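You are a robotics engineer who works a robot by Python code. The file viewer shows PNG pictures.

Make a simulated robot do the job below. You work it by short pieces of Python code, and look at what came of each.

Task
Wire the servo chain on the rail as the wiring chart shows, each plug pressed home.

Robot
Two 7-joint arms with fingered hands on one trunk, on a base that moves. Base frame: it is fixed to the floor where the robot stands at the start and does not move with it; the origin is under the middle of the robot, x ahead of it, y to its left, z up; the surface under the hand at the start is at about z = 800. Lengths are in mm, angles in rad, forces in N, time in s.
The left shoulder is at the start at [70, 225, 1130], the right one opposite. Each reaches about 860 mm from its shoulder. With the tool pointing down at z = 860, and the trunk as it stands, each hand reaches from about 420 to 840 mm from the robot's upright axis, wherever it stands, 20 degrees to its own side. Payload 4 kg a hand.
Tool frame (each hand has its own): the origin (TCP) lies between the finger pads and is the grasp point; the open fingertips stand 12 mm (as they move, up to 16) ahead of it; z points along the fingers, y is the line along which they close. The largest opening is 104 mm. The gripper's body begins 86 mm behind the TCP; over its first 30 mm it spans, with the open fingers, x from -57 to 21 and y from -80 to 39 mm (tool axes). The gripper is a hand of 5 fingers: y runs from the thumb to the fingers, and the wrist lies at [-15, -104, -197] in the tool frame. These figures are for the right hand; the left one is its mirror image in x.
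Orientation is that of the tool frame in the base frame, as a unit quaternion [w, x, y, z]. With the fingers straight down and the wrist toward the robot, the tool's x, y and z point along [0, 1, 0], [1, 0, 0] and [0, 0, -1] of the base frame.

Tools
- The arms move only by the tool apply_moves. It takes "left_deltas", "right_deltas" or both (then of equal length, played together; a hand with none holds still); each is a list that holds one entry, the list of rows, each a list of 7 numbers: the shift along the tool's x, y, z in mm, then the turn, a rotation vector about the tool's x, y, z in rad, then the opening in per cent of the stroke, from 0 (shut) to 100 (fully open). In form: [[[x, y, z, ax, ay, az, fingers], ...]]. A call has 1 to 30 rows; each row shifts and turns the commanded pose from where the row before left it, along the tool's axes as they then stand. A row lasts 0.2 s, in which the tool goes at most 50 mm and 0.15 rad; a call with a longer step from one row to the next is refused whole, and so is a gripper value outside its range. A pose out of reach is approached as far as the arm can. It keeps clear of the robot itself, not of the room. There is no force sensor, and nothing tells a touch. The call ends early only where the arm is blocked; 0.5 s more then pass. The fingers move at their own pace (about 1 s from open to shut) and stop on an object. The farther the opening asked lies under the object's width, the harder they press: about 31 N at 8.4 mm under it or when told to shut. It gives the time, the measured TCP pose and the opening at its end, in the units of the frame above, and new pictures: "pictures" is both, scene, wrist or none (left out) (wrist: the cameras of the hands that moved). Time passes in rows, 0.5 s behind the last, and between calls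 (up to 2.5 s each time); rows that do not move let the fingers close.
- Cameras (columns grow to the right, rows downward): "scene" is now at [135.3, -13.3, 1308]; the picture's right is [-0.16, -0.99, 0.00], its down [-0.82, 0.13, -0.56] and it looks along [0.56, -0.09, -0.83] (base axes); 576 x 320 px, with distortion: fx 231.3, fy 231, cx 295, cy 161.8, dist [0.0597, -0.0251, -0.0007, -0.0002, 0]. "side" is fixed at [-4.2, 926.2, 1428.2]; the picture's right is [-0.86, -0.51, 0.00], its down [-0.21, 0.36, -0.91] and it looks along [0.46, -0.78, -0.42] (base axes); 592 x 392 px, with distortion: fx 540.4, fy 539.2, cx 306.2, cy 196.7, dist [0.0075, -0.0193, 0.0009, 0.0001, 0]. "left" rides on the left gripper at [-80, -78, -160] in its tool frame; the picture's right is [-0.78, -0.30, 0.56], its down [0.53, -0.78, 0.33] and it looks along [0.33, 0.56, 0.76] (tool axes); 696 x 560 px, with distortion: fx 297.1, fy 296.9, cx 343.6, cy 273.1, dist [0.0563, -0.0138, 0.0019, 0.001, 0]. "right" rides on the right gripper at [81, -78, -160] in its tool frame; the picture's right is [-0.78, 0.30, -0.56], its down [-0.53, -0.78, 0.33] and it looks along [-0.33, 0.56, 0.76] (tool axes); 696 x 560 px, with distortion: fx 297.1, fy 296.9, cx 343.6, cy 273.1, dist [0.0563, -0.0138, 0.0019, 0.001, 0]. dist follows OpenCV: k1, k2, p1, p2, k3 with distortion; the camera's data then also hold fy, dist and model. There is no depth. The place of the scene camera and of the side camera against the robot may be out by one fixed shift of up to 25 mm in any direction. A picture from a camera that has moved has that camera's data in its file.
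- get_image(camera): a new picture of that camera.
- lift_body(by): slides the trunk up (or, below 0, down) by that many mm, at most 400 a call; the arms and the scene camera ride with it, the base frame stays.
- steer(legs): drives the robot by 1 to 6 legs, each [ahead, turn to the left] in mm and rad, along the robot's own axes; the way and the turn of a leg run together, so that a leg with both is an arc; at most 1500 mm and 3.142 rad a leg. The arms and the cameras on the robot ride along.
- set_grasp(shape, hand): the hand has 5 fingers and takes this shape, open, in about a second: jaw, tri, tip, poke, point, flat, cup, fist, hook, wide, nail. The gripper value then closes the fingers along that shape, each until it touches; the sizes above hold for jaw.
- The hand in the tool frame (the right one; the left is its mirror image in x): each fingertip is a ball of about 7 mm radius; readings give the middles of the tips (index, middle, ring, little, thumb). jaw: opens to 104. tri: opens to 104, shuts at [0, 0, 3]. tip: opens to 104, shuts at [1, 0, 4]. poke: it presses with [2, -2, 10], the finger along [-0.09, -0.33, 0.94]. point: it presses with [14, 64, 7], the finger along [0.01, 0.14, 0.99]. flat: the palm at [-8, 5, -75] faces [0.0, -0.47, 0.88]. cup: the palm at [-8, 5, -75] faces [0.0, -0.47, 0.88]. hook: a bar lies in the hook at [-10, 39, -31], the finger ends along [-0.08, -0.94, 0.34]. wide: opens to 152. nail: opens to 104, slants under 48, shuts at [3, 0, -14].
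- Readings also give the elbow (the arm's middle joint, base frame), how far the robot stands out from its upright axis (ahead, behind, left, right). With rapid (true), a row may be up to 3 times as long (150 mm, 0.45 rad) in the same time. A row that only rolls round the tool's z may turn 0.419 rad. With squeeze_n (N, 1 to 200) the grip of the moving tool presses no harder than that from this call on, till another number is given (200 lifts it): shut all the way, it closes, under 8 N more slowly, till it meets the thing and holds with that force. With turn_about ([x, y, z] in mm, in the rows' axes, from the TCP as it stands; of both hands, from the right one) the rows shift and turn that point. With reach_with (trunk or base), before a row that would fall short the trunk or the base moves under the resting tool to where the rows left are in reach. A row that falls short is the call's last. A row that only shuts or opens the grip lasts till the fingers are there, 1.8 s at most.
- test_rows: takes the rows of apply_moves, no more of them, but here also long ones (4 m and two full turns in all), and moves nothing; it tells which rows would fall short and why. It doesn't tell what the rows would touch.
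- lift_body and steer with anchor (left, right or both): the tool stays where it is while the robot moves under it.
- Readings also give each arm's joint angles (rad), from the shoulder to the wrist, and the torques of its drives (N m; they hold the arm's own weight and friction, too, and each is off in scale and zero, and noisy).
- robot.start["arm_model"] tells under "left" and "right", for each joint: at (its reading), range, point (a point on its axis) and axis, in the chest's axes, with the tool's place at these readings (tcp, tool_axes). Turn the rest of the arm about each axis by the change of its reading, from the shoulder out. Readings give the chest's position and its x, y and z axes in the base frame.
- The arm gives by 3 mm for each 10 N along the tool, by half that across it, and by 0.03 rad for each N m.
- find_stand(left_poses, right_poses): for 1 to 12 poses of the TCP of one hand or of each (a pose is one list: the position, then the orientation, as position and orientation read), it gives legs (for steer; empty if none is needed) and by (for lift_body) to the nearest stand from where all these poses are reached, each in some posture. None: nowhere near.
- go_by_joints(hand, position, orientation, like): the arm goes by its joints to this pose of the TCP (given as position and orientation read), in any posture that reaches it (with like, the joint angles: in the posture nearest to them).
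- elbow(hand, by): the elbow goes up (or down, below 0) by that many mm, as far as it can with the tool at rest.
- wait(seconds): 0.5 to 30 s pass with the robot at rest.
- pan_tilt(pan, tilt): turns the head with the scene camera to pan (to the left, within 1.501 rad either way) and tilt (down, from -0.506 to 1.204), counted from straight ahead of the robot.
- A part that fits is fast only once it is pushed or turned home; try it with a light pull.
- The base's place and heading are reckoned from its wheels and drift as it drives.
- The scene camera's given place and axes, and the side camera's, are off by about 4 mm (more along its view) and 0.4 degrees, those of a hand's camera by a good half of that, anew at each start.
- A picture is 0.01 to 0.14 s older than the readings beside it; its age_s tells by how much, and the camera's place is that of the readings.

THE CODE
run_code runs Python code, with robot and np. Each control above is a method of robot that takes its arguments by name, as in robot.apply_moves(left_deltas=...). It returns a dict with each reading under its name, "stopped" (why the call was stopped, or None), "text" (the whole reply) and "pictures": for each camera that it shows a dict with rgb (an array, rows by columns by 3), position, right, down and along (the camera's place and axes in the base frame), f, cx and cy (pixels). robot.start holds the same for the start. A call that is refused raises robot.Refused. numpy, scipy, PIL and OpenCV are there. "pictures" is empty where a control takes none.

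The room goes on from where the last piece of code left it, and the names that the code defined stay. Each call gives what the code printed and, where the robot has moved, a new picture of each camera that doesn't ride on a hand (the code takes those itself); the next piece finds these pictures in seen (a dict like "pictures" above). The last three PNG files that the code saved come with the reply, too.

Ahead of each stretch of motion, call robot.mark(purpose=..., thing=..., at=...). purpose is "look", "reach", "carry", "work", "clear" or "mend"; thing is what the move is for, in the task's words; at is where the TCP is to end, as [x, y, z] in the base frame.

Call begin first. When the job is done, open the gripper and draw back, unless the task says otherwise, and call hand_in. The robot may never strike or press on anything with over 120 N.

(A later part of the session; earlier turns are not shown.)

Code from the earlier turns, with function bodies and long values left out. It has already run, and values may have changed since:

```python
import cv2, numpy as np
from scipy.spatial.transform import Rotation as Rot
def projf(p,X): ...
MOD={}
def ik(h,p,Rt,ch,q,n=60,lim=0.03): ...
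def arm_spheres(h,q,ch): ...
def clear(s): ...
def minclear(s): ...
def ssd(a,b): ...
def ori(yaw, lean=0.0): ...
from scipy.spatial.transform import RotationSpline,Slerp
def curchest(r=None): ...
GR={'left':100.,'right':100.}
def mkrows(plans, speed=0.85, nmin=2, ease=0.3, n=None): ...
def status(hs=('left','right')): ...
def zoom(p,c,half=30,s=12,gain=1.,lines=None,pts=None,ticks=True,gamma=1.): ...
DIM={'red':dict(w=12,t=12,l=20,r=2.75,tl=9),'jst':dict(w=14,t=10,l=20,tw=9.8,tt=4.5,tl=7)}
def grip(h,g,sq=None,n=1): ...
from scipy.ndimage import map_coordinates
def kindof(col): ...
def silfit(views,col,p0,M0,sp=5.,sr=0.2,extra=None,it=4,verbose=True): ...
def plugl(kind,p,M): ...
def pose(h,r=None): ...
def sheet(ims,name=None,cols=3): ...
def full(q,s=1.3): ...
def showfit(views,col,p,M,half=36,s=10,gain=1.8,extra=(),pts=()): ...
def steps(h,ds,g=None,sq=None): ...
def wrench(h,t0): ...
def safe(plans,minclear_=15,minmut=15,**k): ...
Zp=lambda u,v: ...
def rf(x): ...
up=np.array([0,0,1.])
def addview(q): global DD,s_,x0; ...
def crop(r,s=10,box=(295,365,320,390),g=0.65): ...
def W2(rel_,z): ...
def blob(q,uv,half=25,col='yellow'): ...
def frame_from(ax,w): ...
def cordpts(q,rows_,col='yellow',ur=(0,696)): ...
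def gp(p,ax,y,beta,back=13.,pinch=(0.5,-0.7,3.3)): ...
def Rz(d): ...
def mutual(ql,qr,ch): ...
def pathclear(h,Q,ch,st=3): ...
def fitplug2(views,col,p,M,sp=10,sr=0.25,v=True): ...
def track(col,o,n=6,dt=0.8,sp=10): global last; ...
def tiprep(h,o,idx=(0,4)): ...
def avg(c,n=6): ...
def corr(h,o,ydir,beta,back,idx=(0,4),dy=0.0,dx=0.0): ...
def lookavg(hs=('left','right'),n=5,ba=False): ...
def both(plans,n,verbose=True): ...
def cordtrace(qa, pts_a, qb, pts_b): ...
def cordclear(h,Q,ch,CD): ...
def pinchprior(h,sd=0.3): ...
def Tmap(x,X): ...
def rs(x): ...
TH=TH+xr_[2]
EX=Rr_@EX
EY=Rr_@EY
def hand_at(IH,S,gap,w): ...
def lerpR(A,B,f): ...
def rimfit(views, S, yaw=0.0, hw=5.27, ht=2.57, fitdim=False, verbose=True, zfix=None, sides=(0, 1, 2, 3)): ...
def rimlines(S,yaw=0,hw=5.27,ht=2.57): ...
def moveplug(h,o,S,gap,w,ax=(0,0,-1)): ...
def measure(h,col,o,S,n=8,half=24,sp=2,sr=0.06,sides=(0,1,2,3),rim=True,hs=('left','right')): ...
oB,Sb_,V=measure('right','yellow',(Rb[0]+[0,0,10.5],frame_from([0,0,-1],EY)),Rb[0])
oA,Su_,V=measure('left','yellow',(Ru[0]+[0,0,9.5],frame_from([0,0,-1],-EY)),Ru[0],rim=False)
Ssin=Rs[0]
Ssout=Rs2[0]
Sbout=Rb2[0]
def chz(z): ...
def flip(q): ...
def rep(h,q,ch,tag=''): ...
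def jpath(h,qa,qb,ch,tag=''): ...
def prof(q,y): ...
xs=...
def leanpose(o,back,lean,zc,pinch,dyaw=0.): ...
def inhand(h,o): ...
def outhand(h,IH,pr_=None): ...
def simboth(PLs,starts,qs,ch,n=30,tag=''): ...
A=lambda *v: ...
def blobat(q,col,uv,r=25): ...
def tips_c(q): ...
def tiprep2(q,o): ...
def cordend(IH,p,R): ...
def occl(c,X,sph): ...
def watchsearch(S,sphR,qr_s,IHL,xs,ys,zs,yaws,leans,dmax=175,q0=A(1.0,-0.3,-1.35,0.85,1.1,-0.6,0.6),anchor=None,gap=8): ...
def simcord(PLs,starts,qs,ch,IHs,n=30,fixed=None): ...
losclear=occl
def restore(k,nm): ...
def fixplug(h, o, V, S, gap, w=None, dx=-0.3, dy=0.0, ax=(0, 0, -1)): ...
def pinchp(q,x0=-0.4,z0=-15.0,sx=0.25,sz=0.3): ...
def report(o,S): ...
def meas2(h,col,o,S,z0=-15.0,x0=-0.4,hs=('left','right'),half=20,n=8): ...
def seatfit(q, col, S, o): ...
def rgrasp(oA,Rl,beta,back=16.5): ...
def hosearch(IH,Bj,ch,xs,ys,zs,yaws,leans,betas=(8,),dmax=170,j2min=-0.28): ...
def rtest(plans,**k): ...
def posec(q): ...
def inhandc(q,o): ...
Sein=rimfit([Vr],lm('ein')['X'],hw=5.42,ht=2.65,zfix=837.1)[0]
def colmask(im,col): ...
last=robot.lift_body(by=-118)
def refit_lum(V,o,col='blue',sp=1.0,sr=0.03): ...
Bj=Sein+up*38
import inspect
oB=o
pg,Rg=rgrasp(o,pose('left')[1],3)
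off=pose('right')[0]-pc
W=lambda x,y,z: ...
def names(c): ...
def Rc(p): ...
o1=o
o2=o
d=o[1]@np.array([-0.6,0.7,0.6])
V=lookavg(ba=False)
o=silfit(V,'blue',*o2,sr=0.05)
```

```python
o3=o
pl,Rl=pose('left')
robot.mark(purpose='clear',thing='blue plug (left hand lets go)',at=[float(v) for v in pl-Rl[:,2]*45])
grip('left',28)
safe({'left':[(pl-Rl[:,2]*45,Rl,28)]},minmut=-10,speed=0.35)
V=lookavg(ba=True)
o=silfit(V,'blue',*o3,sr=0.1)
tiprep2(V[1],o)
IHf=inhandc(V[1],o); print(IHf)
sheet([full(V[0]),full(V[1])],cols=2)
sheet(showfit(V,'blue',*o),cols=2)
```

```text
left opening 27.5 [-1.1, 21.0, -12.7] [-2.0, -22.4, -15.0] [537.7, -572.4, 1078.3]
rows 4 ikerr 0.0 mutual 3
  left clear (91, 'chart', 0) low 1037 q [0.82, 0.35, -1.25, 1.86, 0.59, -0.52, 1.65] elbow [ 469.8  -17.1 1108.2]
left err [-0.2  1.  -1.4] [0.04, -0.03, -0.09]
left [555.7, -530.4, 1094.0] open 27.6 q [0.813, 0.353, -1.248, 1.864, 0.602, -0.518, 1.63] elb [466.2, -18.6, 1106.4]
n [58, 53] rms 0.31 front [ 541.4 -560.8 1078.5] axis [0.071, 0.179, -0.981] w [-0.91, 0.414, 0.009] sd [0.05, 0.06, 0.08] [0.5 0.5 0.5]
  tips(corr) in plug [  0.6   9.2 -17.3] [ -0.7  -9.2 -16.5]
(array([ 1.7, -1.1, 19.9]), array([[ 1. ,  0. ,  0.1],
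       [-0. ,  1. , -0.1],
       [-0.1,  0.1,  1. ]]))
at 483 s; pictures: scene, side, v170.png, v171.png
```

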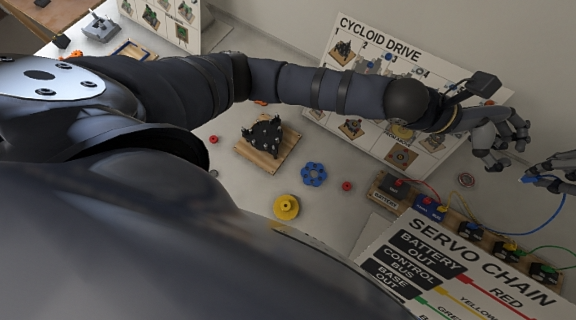

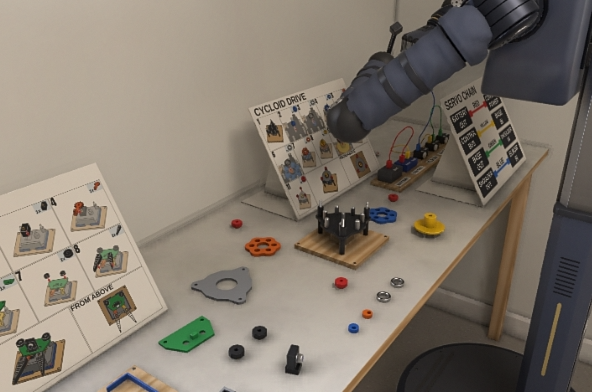

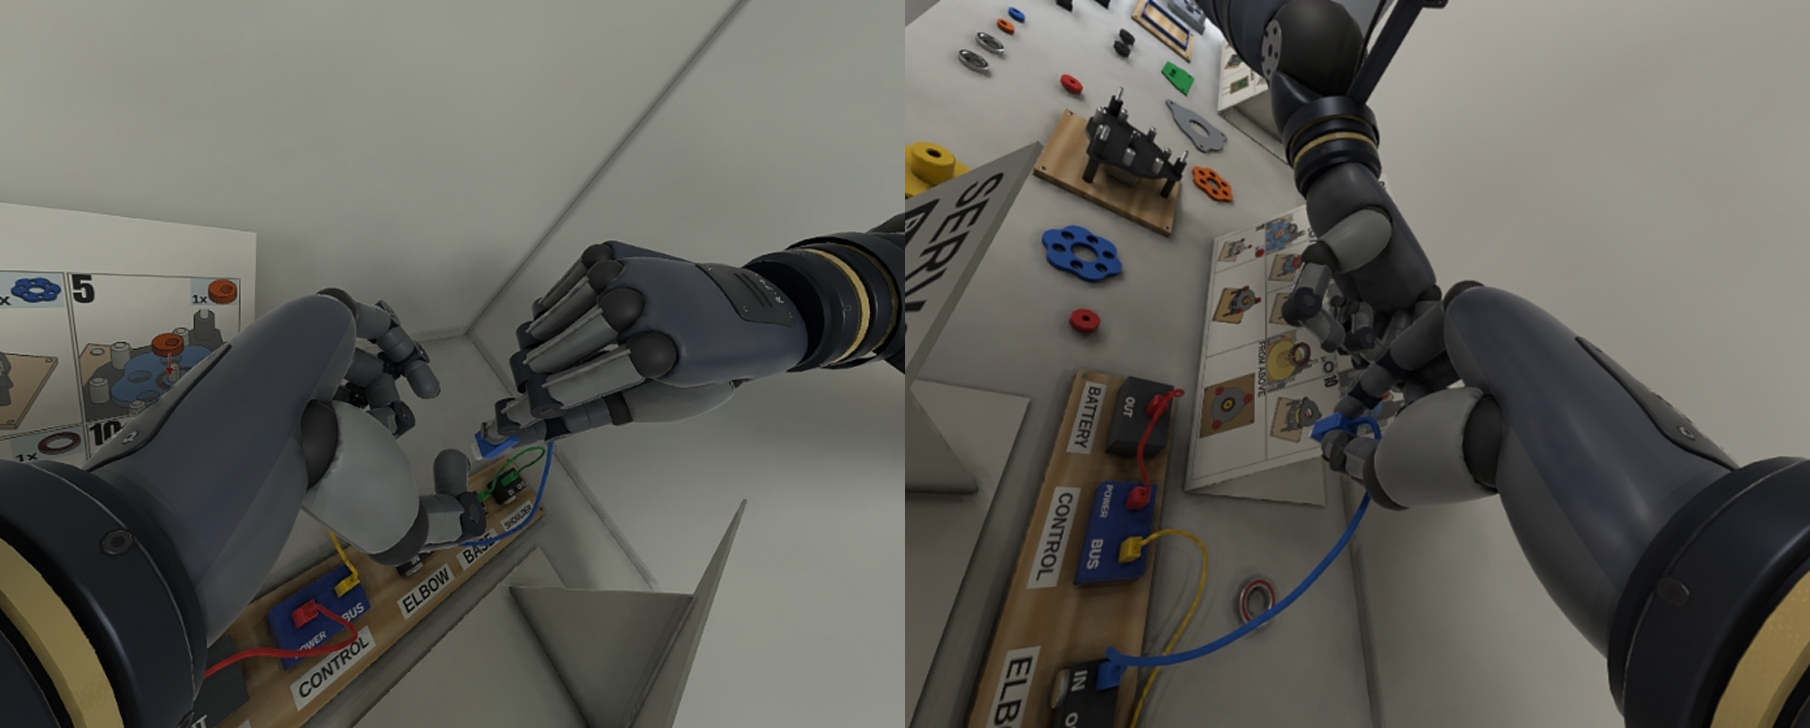

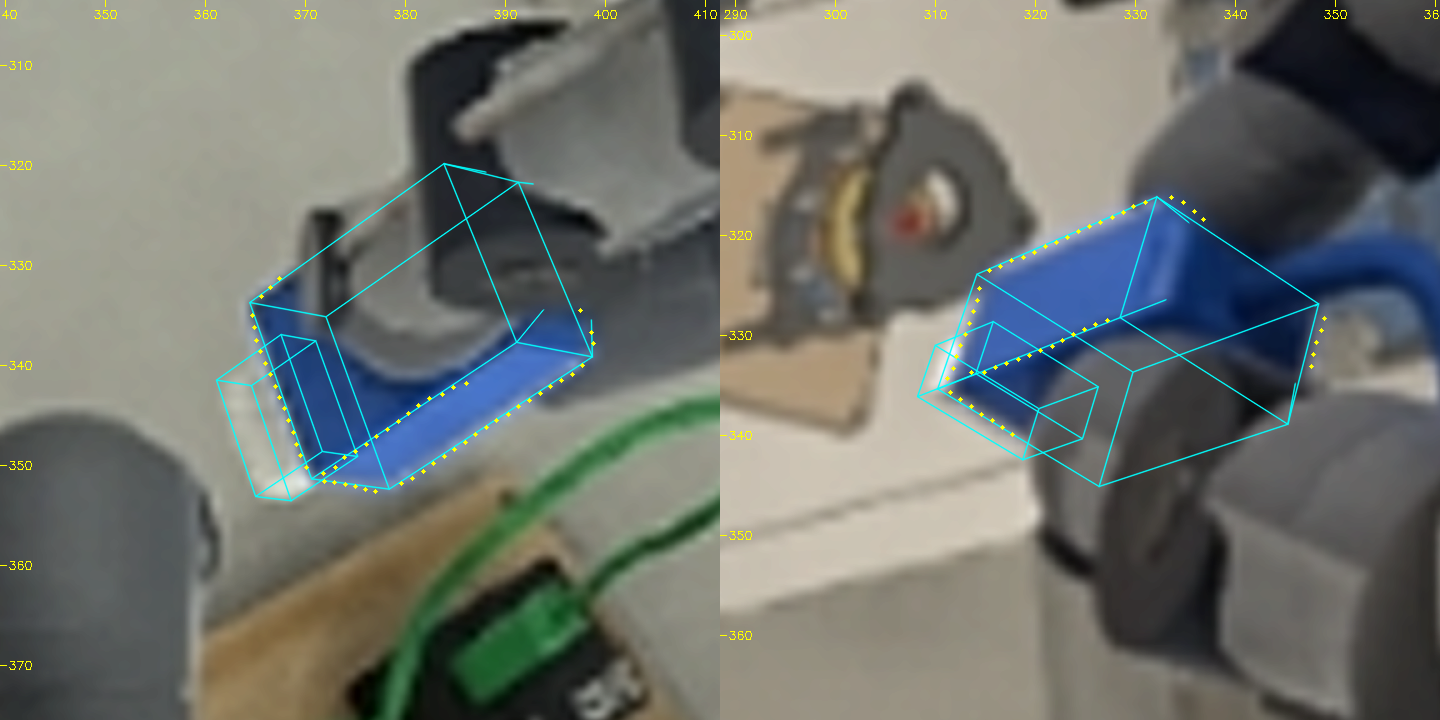

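```python
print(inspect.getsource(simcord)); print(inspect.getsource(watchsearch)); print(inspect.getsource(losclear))
print(np.round(IHf[1],3))
for sg in (1,-1):
    hb,Rb=hand_at(IHf,Ssout,12,EY*sg); print(sg,hb,Rb[:,1],Rb[:,2])
print(Bj, Sein,Sb_,Sbout,Ssin,Ssout,Su_)
print(pose('right'), np.degrees(np.arctan2(pose('right')[1][1,1],pose('right')[1][0,1])-TH))
```

```text
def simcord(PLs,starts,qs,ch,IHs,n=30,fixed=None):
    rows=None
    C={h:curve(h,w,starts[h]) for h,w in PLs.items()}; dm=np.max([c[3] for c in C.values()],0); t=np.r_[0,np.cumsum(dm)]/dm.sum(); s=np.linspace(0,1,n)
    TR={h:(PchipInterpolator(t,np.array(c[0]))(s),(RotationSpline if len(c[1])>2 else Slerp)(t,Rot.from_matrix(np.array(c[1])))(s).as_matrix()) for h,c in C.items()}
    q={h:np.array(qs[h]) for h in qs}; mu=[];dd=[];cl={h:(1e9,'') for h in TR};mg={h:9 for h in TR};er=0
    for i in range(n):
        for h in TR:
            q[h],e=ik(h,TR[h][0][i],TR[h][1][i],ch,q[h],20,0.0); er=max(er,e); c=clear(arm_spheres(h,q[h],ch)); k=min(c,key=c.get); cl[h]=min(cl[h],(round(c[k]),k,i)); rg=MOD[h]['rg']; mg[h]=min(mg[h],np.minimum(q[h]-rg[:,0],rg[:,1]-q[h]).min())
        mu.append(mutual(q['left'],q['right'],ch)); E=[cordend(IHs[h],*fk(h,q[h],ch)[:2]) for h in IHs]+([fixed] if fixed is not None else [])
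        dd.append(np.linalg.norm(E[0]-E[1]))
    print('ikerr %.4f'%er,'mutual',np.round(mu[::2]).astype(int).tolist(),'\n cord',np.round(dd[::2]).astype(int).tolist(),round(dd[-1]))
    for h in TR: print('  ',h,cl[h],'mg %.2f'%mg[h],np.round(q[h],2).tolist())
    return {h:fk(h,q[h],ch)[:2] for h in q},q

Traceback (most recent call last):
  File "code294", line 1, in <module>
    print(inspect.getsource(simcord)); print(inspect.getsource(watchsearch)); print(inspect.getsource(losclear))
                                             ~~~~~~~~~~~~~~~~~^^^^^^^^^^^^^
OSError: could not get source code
at 483 s; pictures: none, as the robot has not moved
```

```python
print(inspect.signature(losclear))
print(np.round(IHf[1],3))
for sg in (1,-1):
    hb,Rb=hand_at(IHf,Ssout,12,EY*sg); print(sg,hb,Rb[:,1],Rb[:,2])
print(Bj, Sein,Sb_,Sbout,Ssin,Ssout,Su_)
print(pose('right'), np.degrees(np.arctan2(pose('right')[1][1,1],pose('right')[1][0,1])-TH))
print(MOD['right']['rg'])
```

```text
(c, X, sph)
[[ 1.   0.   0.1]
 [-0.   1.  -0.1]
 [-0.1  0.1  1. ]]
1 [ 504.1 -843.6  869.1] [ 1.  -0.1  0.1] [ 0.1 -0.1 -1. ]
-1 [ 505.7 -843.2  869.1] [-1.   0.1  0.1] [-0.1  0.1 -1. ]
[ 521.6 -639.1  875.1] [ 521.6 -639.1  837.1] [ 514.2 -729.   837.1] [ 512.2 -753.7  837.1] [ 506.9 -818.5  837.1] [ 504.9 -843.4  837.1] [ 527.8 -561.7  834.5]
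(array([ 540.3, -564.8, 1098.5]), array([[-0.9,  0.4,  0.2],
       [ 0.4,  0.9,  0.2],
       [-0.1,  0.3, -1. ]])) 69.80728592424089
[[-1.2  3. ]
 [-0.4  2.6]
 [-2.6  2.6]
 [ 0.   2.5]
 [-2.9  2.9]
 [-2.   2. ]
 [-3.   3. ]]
at 483 s; pictures: none, as the robot has not moved
```

```python
hb,Rb=hand_at(IHf,Ssout,12,-EY)
Rn=pose('right')[1]
def blend(f):  # orientation from now to the insertion pose
    return Slerp([0,1],Rot.from_matrix([Rn,Rb]))(f).as_matrix()
starts={h:pose(h)+(GR[h],) for h in ('left','right')}
qs={h:np.array(last[h+'_joint angles']) for h in ('left','right')}
Lw=[(A(548,-520,1092),ori(-22,55),30),(A(530,-525,1075),ori(-30,40),30),(A(510,-565,1040),ori(-38,25),30),(A(500,-620,1010),ori(-40,20),30)]
for name,Rw in {'front':[(A(515,-625,1080),blend(.3),0),(A(510,-715,1050),blend(.6),0),(A(510,-825,975),blend(.92),0),(hb,Rb,0)],
                'mid':[(A(530,-625,1080),blend(.3),0),(A(535,-715,1050),blend(.6),0),(A(525,-830,975),blend(.92),0),(hb,Rb,0)],
                'behind':[(A(545,-630,1080),blend(.25),0),(A(570,-740,1025),blend(.6),0),(A(545,-842,935),blend(.95),0),(hb,Rb,0)]}.items():
    print(name); PLs={'left':Lw,'right':Rw}
    try: simcord(PLs,starts,qs,curchest(),{'right':IHf},30,fixed=Bj)
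    except Exception as e: print(e)
    print(rtest(PLs,speed=0.5))
```

```text
front
too many values to unpack (expected 2)
every row is in reach
mid
too many values to unpack (expected 2)
every row is in reach
behind
too many values to unpack (expected 2)
every row is in reach
at 483 s; pictures: scene, side
```

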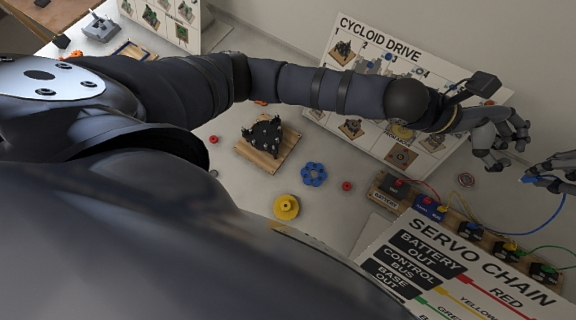

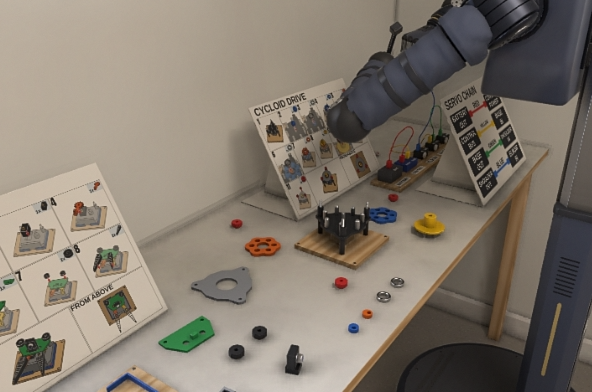

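```python
starts={h:pose(h) for h in ('left','right')}
OPT={'front':[(A(515,-625,1080),blend(.3),0),(A(510,-715,1050),blend(.6),0),(A(510,-825,975),blend(.92),0),(hb,Rb,0)],
                'mid':[(A(530,-625,1080),blend(.3),0),(A(535,-715,1050),blend(.6),0),(A(525,-830,975),blend(.92),0),(hb,Rb,0)],
                'behind':[(A(545,-630,1080),blend(.25),0),(A(570,-740,1025),blend(.6),0),(A(545,-842,935),blend(.95),0),(hb,Rb,0)]}
for name,Rw in OPT.items():
    print(name); PLs={'left':Lw,'right':Rw}
    E,qE=simcord(PLs,starts,qs,curchest(),{'right':IHf},30,fixed=Bj)
print(clear(arm_spheres('right',qE['right'],curchest())))
print(clear(arm_spheres('left',qE['left'],curchest())))
# green arch trace from the present pictures
sheet([zoom(V[0],(385,375),50,9,1.8),zoom(seen['scene'],(530,260),50,9,1.8)],cols=2)
```

```text
front
ikerr 0.0001 mutual [9, 24, 41, 60, 71, 83, 97, 113, 129, 147, 165, 180, 173, 153, 123] 
 cord [252, 245, 238, 230, 223, 217, 213, 210, 208, 209, 214, 220, 222, 215, 207] 205
   left (81, 'chart', 29) mg 0.27 [1.22, -0.13, -1.64, 1.52, 0.78, -0.94, 1.25]
   right (52, 'wallR', 27) mg 0.07 [1.17, 0.84, -1.83, 0.79, -1.35, 1.73, -0.11]
mid
ikerr 0.0001 mutual [9, 22, 38, 54, 68, 82, 97, 112, 128, 147, 168, 184, 167, 146, 119] 
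 cord [252, 245, 238, 230, 223, 217, 212, 209, 208, 210, 217, 224, 226, 218, 208] 205
   left (81, 'chart', 29) mg 0.27 [1.22, -0.13, -1.64, 1.52, 0.78, -0.94, 1.25]
   right (51, 'wallR', 27) mg 0.05 [1.17, 0.84, -1.84, 0.79, -1.35, 1.73, -0.11]
behind
ikerr 0.0001 mutual [9, 24, 43, 62, 80, 99, 120, 139, 155, 171, 190, 173, 154, 137, 114] 
 cord [252, 244, 236, 227, 219, 212, 207, 204, 202, 204, 210, 218, 222, 217, 207] 205
   left (81, 'chart', 29) mg 0.27 [1.22, -0.13, -1.64, 1.52, 0.78, -0.94, 1.25]
   right (47, 'wallR', 25) mg 0.04 [1.19, 0.83, -1.88, 0.79, -1.32, 1.71, -0.11]
{'chart': 82.78001686411622, 'cyc': 304.587058509369, 'grip': 1029.0663704114486, 'wallR': 53.7996298811555, 'wallB': 124.16710964546056, 'drive': 573.1130856501993, 'red': 270.38042682055294}
{'chart': 80.96946867451935, 'cyc': 151.36333371045018, 'grip': 552.3202471561115, 'wallR': 367.4792586671682, 'wallB': 243.7716970402243, 'drive': 275.0244891166246, 'red': 102.24984486122634}
at 483 s; pictures: v172.png
```

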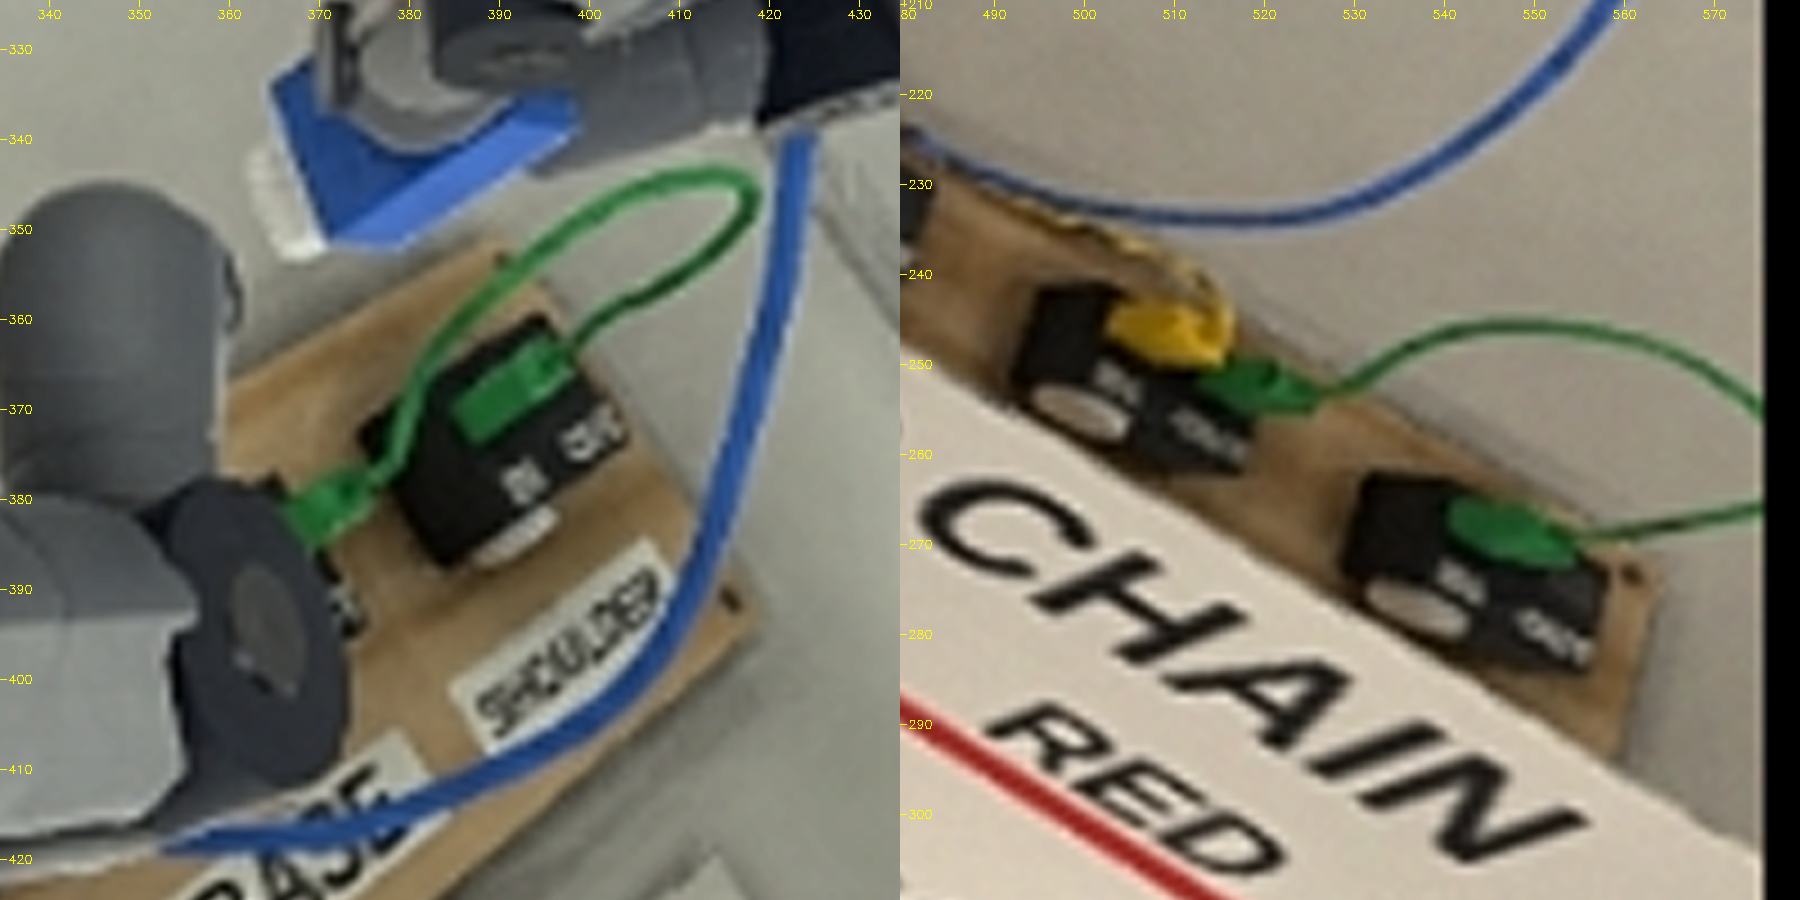

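```python
sphR=arm_spheres('right',qE['right'],curchest())
def campos(h,p,R): return p+R@np.array([-80 if h=='left' else 81,-78,-160.])
def seglos(c,X,sph):
    d=X-c;L=np.linalg.norm(d);d/=L;t=np.clip((sph[:,:3]-c)@d,0,L-10);return (np.linalg.norm(sph[:,:3]-c-np.outer(t,d),axis=1)-sph[:,3]).min()
gsp=np.array([list(Ssin+up*z+EY*y)+[4] for z in (4,10,16,21) for y in (-3.5,3.5)])
pts=[Ssout+up*z-EX*3+EY*y for z,y in ((0,0),(5,0),(12,-6),(12,6),(20,-6),(20,6))]
for nm,(p,R) in {'now':pose('left'),'w':Lw[-1][:2],'w2':(A(480,-660,1010),ori(-40,20)),'w3':(A(470,-680,1030),ori(-50,10)),'w4':(A(470,-640,1050),ori(-60,10))}.items():
    c=campos('left',p,R); q,e=ik('left',p,R,curchest(),qE['left'],60,0.0); sL=arm_spheres('left',q,curchest())
    print(nm,c,round(np.linalg.norm(c-Ssout)),'R',[round(seglos(c,X,sphR)) for X in pts],'G',[round(seglos(c,X,gsp)) for X in pts],'L',[round(seglos(c+(X-c)*0.15,X,sL)) for X in pts],'ik',round(e,4),minclear(sL),round(ssd(sL,sphR)))
print(campos('right',hb,Rb))
```

```text
now [ 527.1 -392.5 1227.6] 597 R [17, 13, 6, 12, 3, 9] G [0, 0, 7, 1, 13, 6] L [17, 18, 20, 18, 21, 19] ik 0.0 (110, 'cyc') 239
w [ 430.2 -579.6 1187.7] 445 R [5, 2, -4, 2, -7, -2] G [6, 7, 14, 6, 18, 9] L [49, 48, 48, 47, 47, 46] ik 0.0 (81, 'chart') 101
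w2 [ 410.2 -619.6 1187.7] 427 R [2, 0, -2, -1, -6, -4] G [9, 9, 16, 7, 19, 10] L [46, 45, 45, 44, 44, 43] ik 0.0001 (66, 'chart') 64
w3 [ 383.3 -645.7 1201.5] 432 R [4, 2, -4, 2, -6, -1] G [11, 12, 18, 8, 21, 11] L [47, 46, 45, 45, 44, 44] ik 0.0 (63, 'chart') 23
w4 [ 390.6 -591.2 1221.5] 474 R [4, 2, -1, 1, -5, -2] G [9, 10, 16, 7, 19, 10] L [44, 44, 45, 43, 45, 43] ik 0.0 (67, 'chart') 54
[ 589.2 -943.3 1014.8]
at 483 s; pictures: none, as the robot has not moved
```

```python
PR={'right':[(A(520,-625,1080),blend(.3),0),(A(518,-718,1048),blend(.6),0),(A(512,-835,972),blend(.92),0),(hb+up*2,Rb,0)]}
for sp_ in (0.6,0.65,0.7,0.75,0.8):
    n_=len(mkrows(PR,speed=sp_)[0]['right'])
    if n_<=30:break
print(sp_,n_)
robot.mark(purpose='carry',thing='blue plug to SHOULDER OUT',at=[float(v) for v in hb])
safe(PR,minmut=6,speed=sp_)
V=lookavg(ba=True)
pcr=posec(V[1]); o0=outhand('right',IHf,pcr); report(o0,Ssout)
o=silfit([V[1]],'blue',*o0,sp=1.0,sr=0.03); report(o,Ssout)
sheet([full(V[0]),full(V[1])],cols=2)
sheet([zoom(q,Ssout+up*12,h_,s_2,2.0,plugl(kindof('blue'),*o)+rimlines(Ssout)) for q,h_,s_2 in ((V[0],25,16),(V[1],40,10))],cols=2)
```

```text
0.7 29
rows 29 ikerr 0.0001 mutual 10
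  right clear (47, 'wallR', 22) low 859 q [1.17, 0.84, -1.83, 0.8, -1.35, 1.73, -0.1] elbow [ 374.  -789.5 1225.2]
right err [-0.7 -0.2 -2.5] [0.32, 0.09, -0.4]
right [505.6, -842.8, 870.1] open 4.3 q [1.178, 0.84, -1.847, 0.789, -1.337, 1.731, -0.108] elb [372.9, -788.0, 1227.2]
tip end - socket: x -0.75 y -0.07 | tilt x -0.1 y 0.3 | yaw -0.4 | gap 11.47
n [52] rms 0.19 front [ 504.4 -843.4  849.6] axis [-0.001, 0.004, -1.0] w [-0.097, -0.995, -0.004] sd [0.36, 0.4, 0.62] [0.7 0.6 0.7]
tip end - socket: x -0.54 y -0.01 | tilt x -0.1 y 0.2 | yaw -0.8 | gap 12.53
at 489 s; pictures: scene, side, v173.png, v174.png
```

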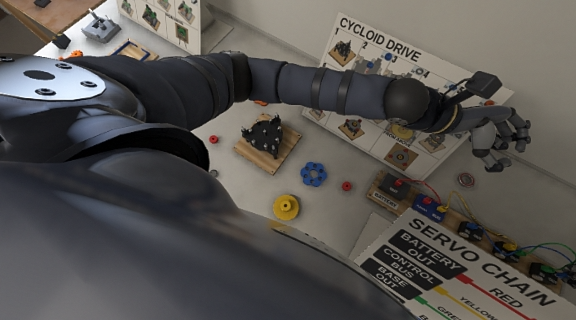

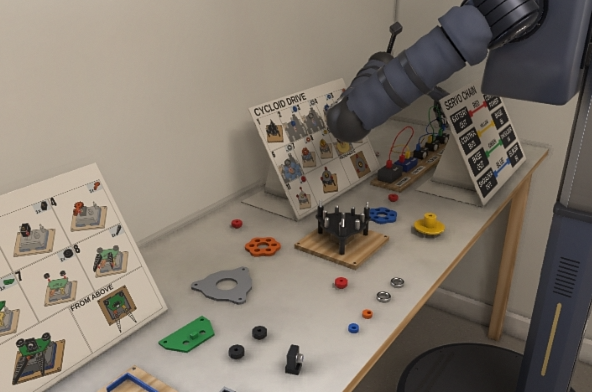

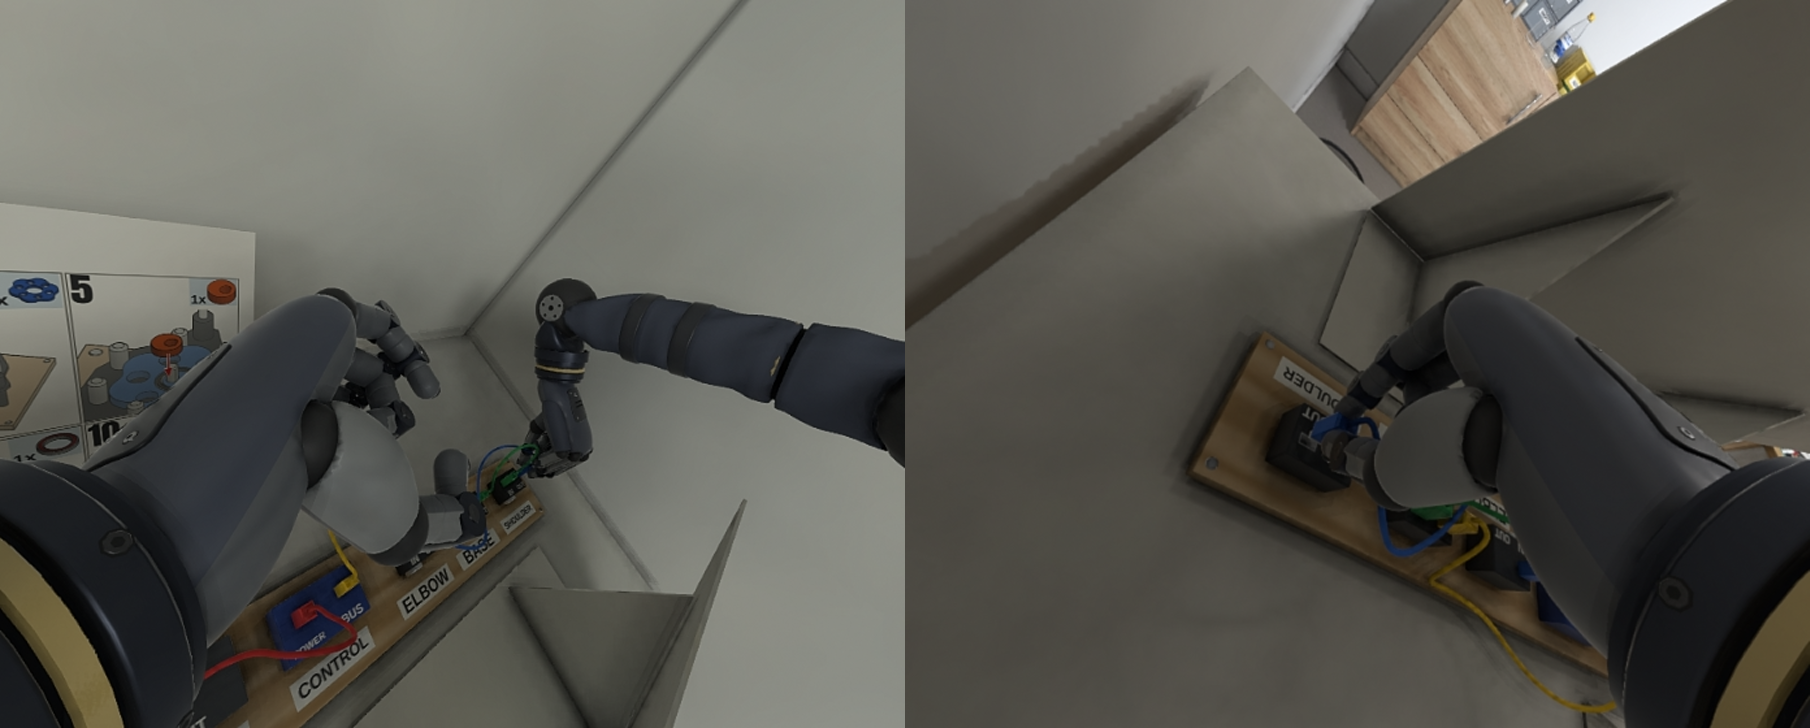

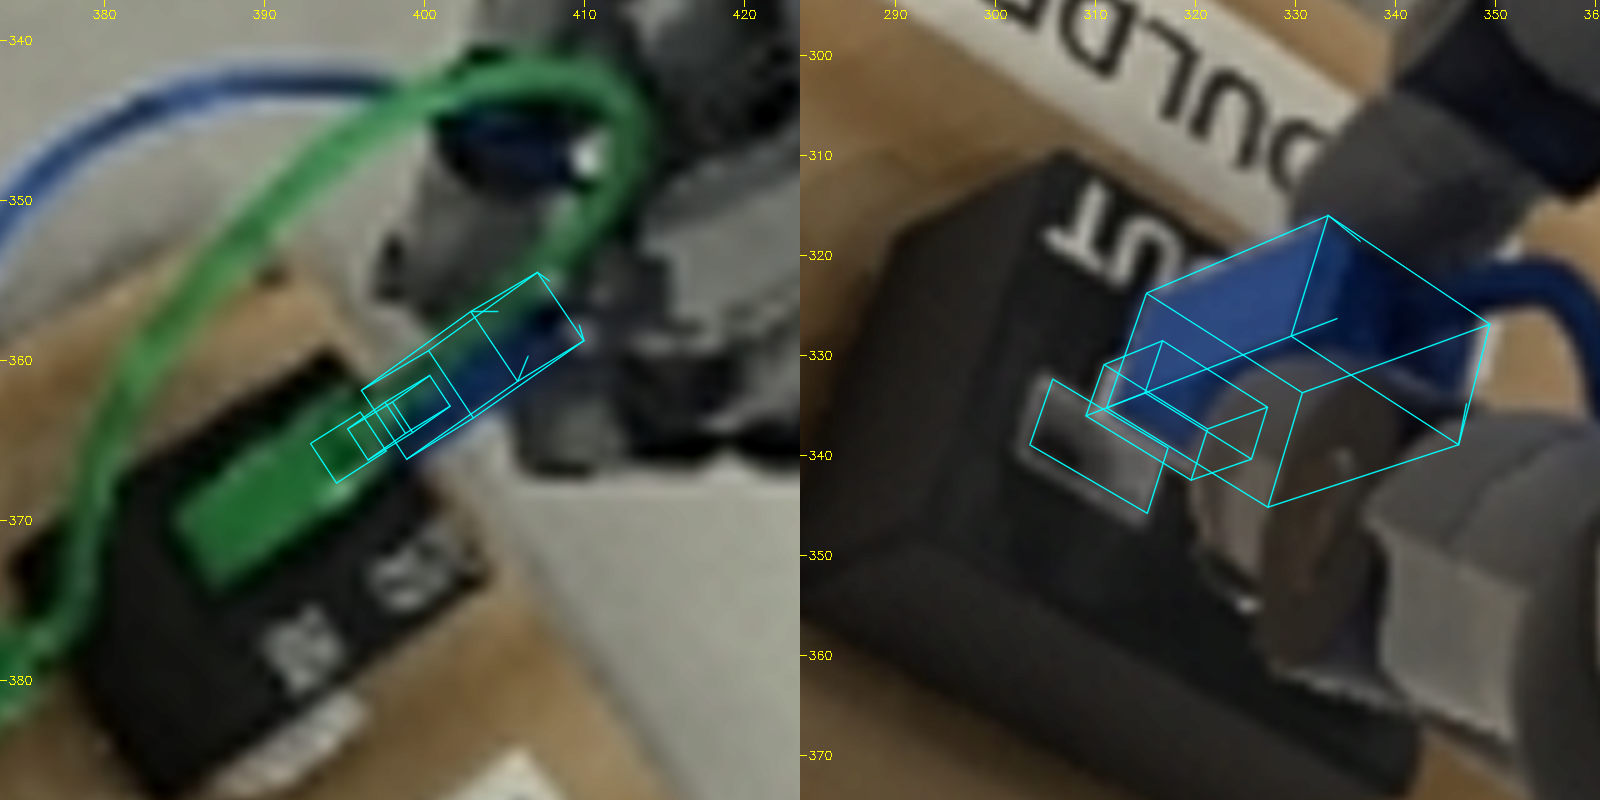

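```python
print('corr',pcr[0]-pose('right')[0],np.degrees(Rot.from_matrix(pcr[1]@pose('right')[1].T).as_rotvec()))
r_=rimfit([V[1]],Ssout,zfix=Ssout[2]); print(r_)
S1=r_[0] if isinstance(r_,tuple) else r_
print((S1-Ssout)@EX,(S1-Ssout)@EY)
report(o0,S1); report(o,S1)
sheet([zoom(V[1],Ssout+up*4,20,20,3.0),zoom(V[1],Ssout+up*4,20,20,3.0,plugl(kindof('blue'),*o)+rimlines(S1))],cols=2)
```

```text
corr [0. 0. 0.] [ 0. -0. -0.]
rim [ 505.6 -844.2  837.1] yaw -0.0  score 0.37
(array([ 505.6, -844.2,  837.1]), np.float64(-0.0002797601411454584))
0.7296837054942571 -0.7337332314631053
tip end - socket: x -1.48 y 0.66 | tilt x -0.1 y 0.3 | yaw -0.4 | gap 11.47
tip end - socket: x -1.27 y 0.73 | tilt x -0.1 y 0.2 | yaw -0.8 | gap 12.53
at 489 s; pictures: v175.png
```

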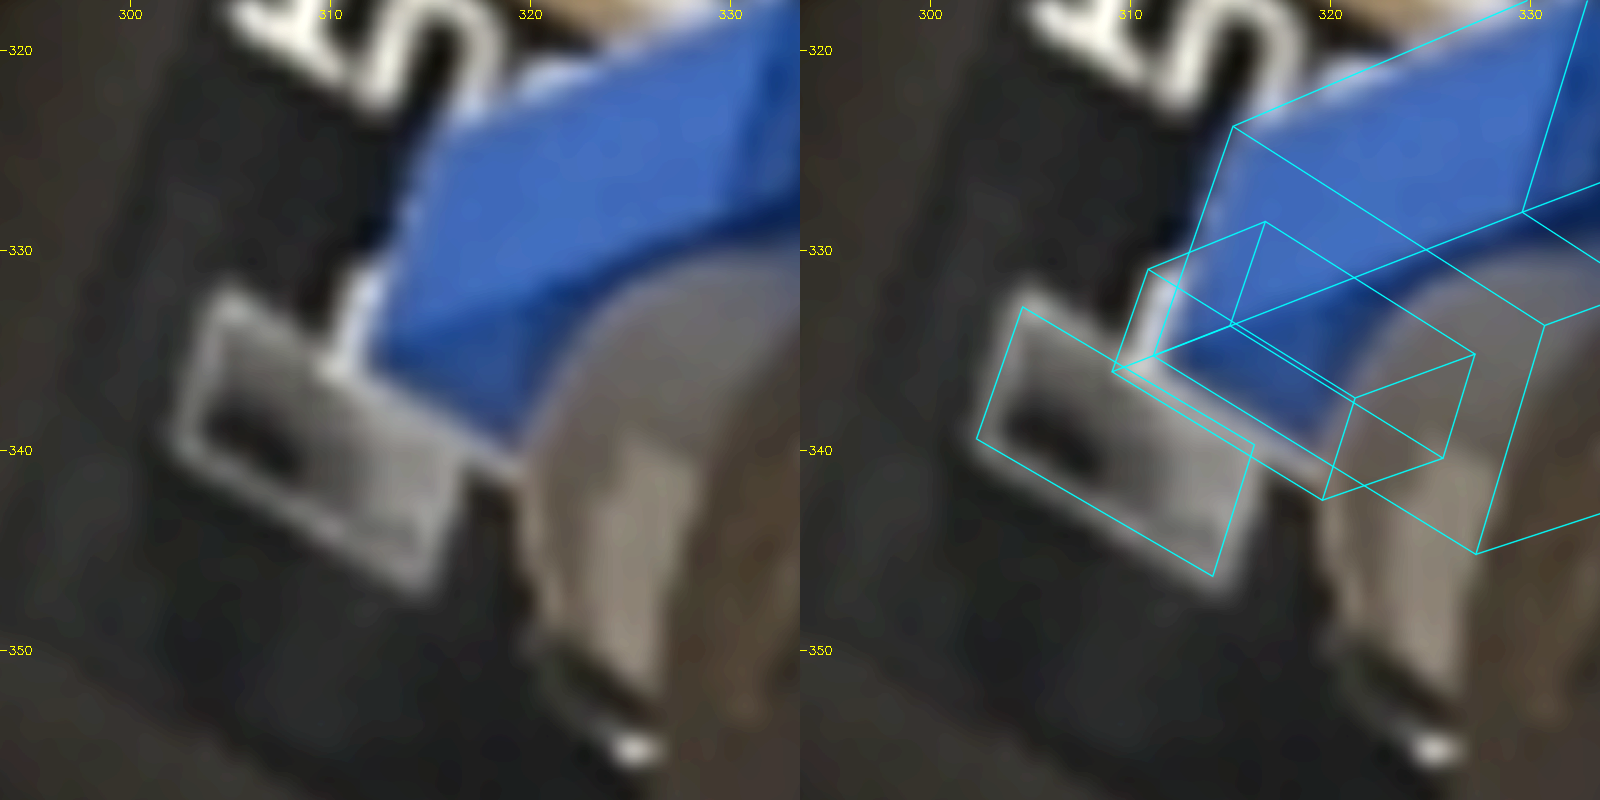

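```python
Mg=frame_from([0,0,-1],EY)
qL=lookavg(('left',),n=8,ba=False)[0]; qL=dict(V[0],rgb=qL['rgb'])
def edgeprof(q,p,zs,chan):
    # colour profile across the plug (along x of the table), mean over heights
    xs=np.arange(-10,10.01,0.25); g=q['rgb'].astype(float); f=g[...,chan]-g[...,0]
    pr=[]
    for z in zs:
        uv=np.array(projf(q,np.array([p+up*z+EX*x for x in xs]))); pr.append(map_coordinates(f,[uv[:,1],uv[:,0]],order=1))
    return xs,np.mean(pr,0)
import matplotlib; 
for nm,p_,zs,chn in (('green',Ssin+EY*6,np.arange(4,16,2),1),('blue',o[0],np.arange(0,12,2),2)):
    xs,pr=edgeprof(qL,p_,zs,chn); print(nm,np.round(pr[::3]).astype(int).tolist())
print(xs[::3]); print(DIM)
sheet([zoom(qL,Ssout+up*10,20,20,2.2),zoom(qL,Ssout+up*10,20,20,2.2,plugl(kindof('blue'),*o)+plugl(kindof('green'),Ssin-EX*0.3,Mg))],cols=2)
```

```text
Traceback (most recent call last):
  File "code301", line 10, in <module>
    import matplotlib;
    ^^^^^^^^^^^^^^^^^
ModuleNotFoundError: No module named 'matplotlib'
at 489 s; pictures: none, as the robot has not moved
```

```python
for nm,p_,zs,chn in (('green',Ssin+EY*6,np.arange(4,16,2),1),('blue',o[0],np.arange(0,12,2),2)):
    xs,pr=edgeprof(qL,p_,zs,chn); print(nm,np.round(pr[::3]).astype(int).tolist())
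print(xs[::3].tolist()); print(DIM)
sheet([zoom(qL,Ssout+up*10,20,20,2.2),zoom(qL,Ssout+up*10,20,20,2.2,plugl(kindof('blue'),*o)+plugl(kindof('green'),Ssin-EX*0.3,Mg))],cols=2)
```

```text
green [1, 2, 2, 4, 6, 10, 15, 20, 25, 29, 31, 33, 33, 34, 34, 33, 31, 28, 24, 19, 14, 9, 6, 3, 1, -1, -2]
blue [-5, -5, -4, -2, 1, 6, 12, 18, 23, 27, 30, 30, 30, 27, 24, 20, 16, 12, 8, 4, 1, -1, -3, -4, -4, -5, -5]
[-10.0, -9.25, -8.5, -7.75, -7.0, -6.25, -5.5, -4.75, -4.0, -3.25, -2.5, -1.75, -1.0, -0.25, 0.5, 1.25, 2.0, 2.75, 3.5, 4.25, 5.0, 5.75, 6.5, 7.25, 8.0, 8.75, 9.5]
{'red': {'w': 12, 't': 12, 'l': 21.5, 'r': 2.5, 'tl': 8.7, 'bv': 1.2, 'l1': 20.0}, 'jst': {'w': 14.1, 't': 8.8, 'l': 22.0, 'tw': 9.4, 'tt': 4.0, 'tl': 7.0, 'bv': 1.6, 'l1': 20.0}}
at 489 s; pictures: v176.png
```

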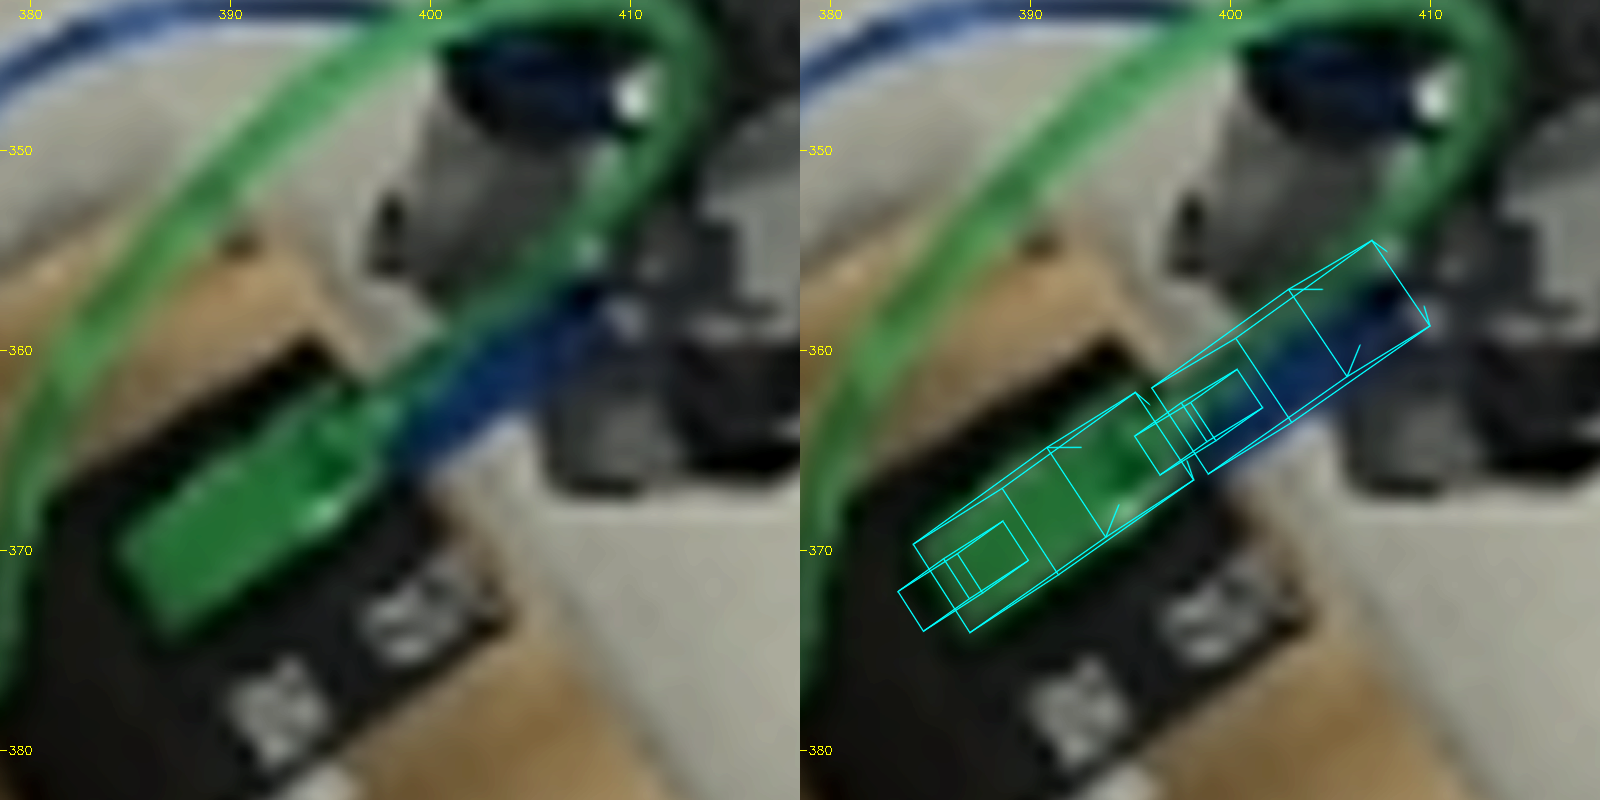

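```python
def meas(prev=None,show=True,gain=3.0):
    V=lookavg(('right',),n=6,ba=False); q=V[0]
    o0=outhand('right',IHf,posec(q))
    o=silfit([q],'blue',*o0,sp=0.5,sr=0.02,verbose=False)
    S,_=rimfit([q],Ssout,zfix=Ssout[2],sides=(0,1,2,3))
    report(o0,S); report(o,S)
    if show: sheet([zoom(q,Ssout+up*4,20,20,gain),zoom(q,Ssout+up*4,20,20,gain,plugl(kindof('blue'),*o)+rimlines(S))],cols=2)
    return q,o,S
d=EX*0.8-EY*0.3-up*4.0
steps('right',[d*0.6,d*0.4])
tq0=list(last['right_joint torques'])
q1,o,S2=meas()
```

```text
right moved [ 1.   0.2 -3.3] asked [ 0.8 -0.4 -4. ] rot [ 0.   0.1 -0. ] tq [14.42, 4.31, 3.12, -1.35, 0.02, 0.77, 0.02] tips [1.2, 9.6, 3.5] [-0.3, -8.7, 2.7]
rim [ 505.1 -843.   837.1] yaw 0.0  score 0.09
tip end - socket: x 0.10 y -0.13 | tilt x -0.2 y 0.3 | yaw -0.4 | gap 8.15
tip end - socket: x 0.07 y 0.16 | tilt x 0.3 y 0.2 | yaw -0.2 | gap 8.77
at 490 s; pictures: scene, side, v177.png
```

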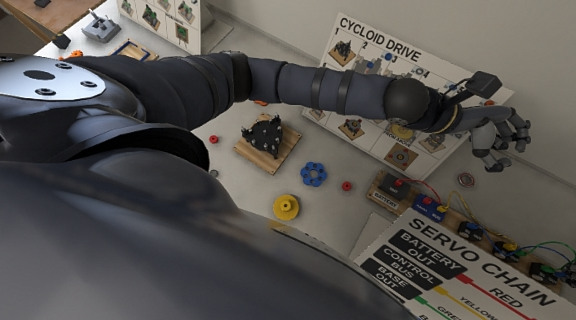

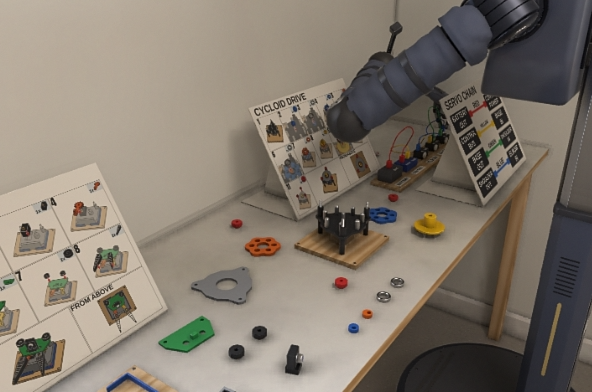

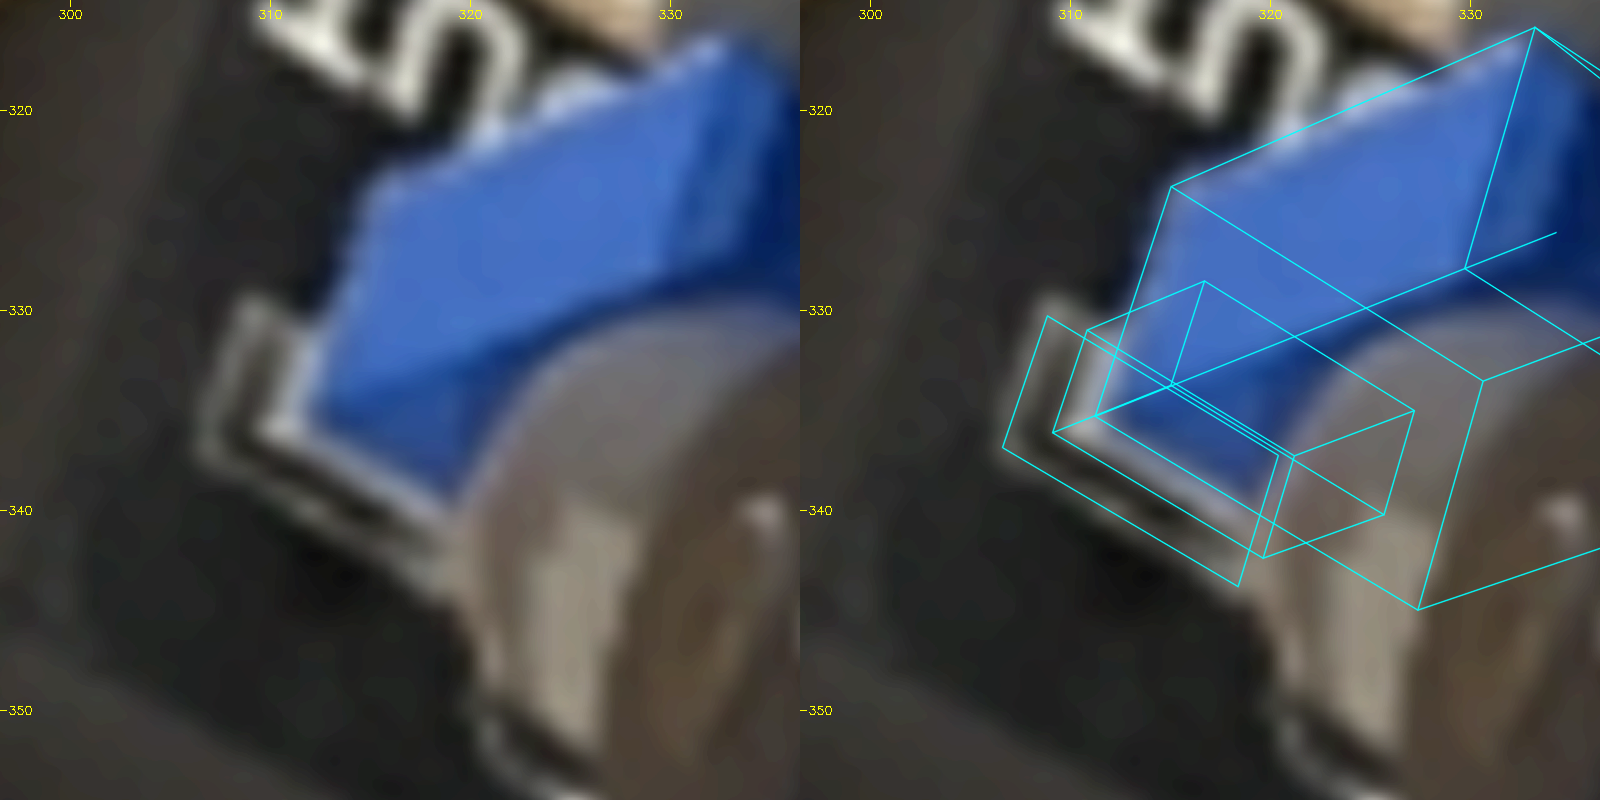

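```python
robot.mark(purpose='work',thing='press the blue plug home in SHOULDER OUT',at=[float(v) for v in pose('right')[0]-up*8.5])
pz0=pose('right')[0]
steps('right',[-up*2.5,-up*2.5,-up*2.0]); print('F',wrench('right',tq0))
q=lookavg(('right',),n=6,ba=False)[0]
o0=outhand('right',IHf,posec(q)); o=silfit([q],'blue',*o0,sp=1,sr=0.04,verbose=False); report(o0,S2); report(o,S2); seatfit(q,'blue',S2,o)
sheet([zoom(q,Ssout+up*4,24,16,3.0),zoom(q,Ssout+up*4,24,16,3.0,plugl(kindof('blue'),*o)+rimlines(S2))],cols=2)
```

```text
right moved [-0.  -0.5 -3.4] asked [ 0.  0. -7.] rot [-0.2 -0.1  0. ] tq [11.86, 3.3, 2.65, -0.91, 0.27, 0.11, -0.06] tips [1.2, 9.6, 3.5] [-0.3, -8.7, 2.7]
F [ 0.4 -0.7  6.6]
tip end - socket: x 0.16 y -0.67 | tilt x -0.1 y 0.2 | yaw -0.4 | gap 4.78
tip end - socket: x 0.42 y -0.67 | tilt x 1.5 y -0.8 | yaw 0.2 | gap 6.28
tip end - socket: x -0.13 y -0.16 | tilt x 3.3 y -2.5 | yaw 0.6 | gap 4.78
at 491 s; pictures: scene, side, v178.png
```

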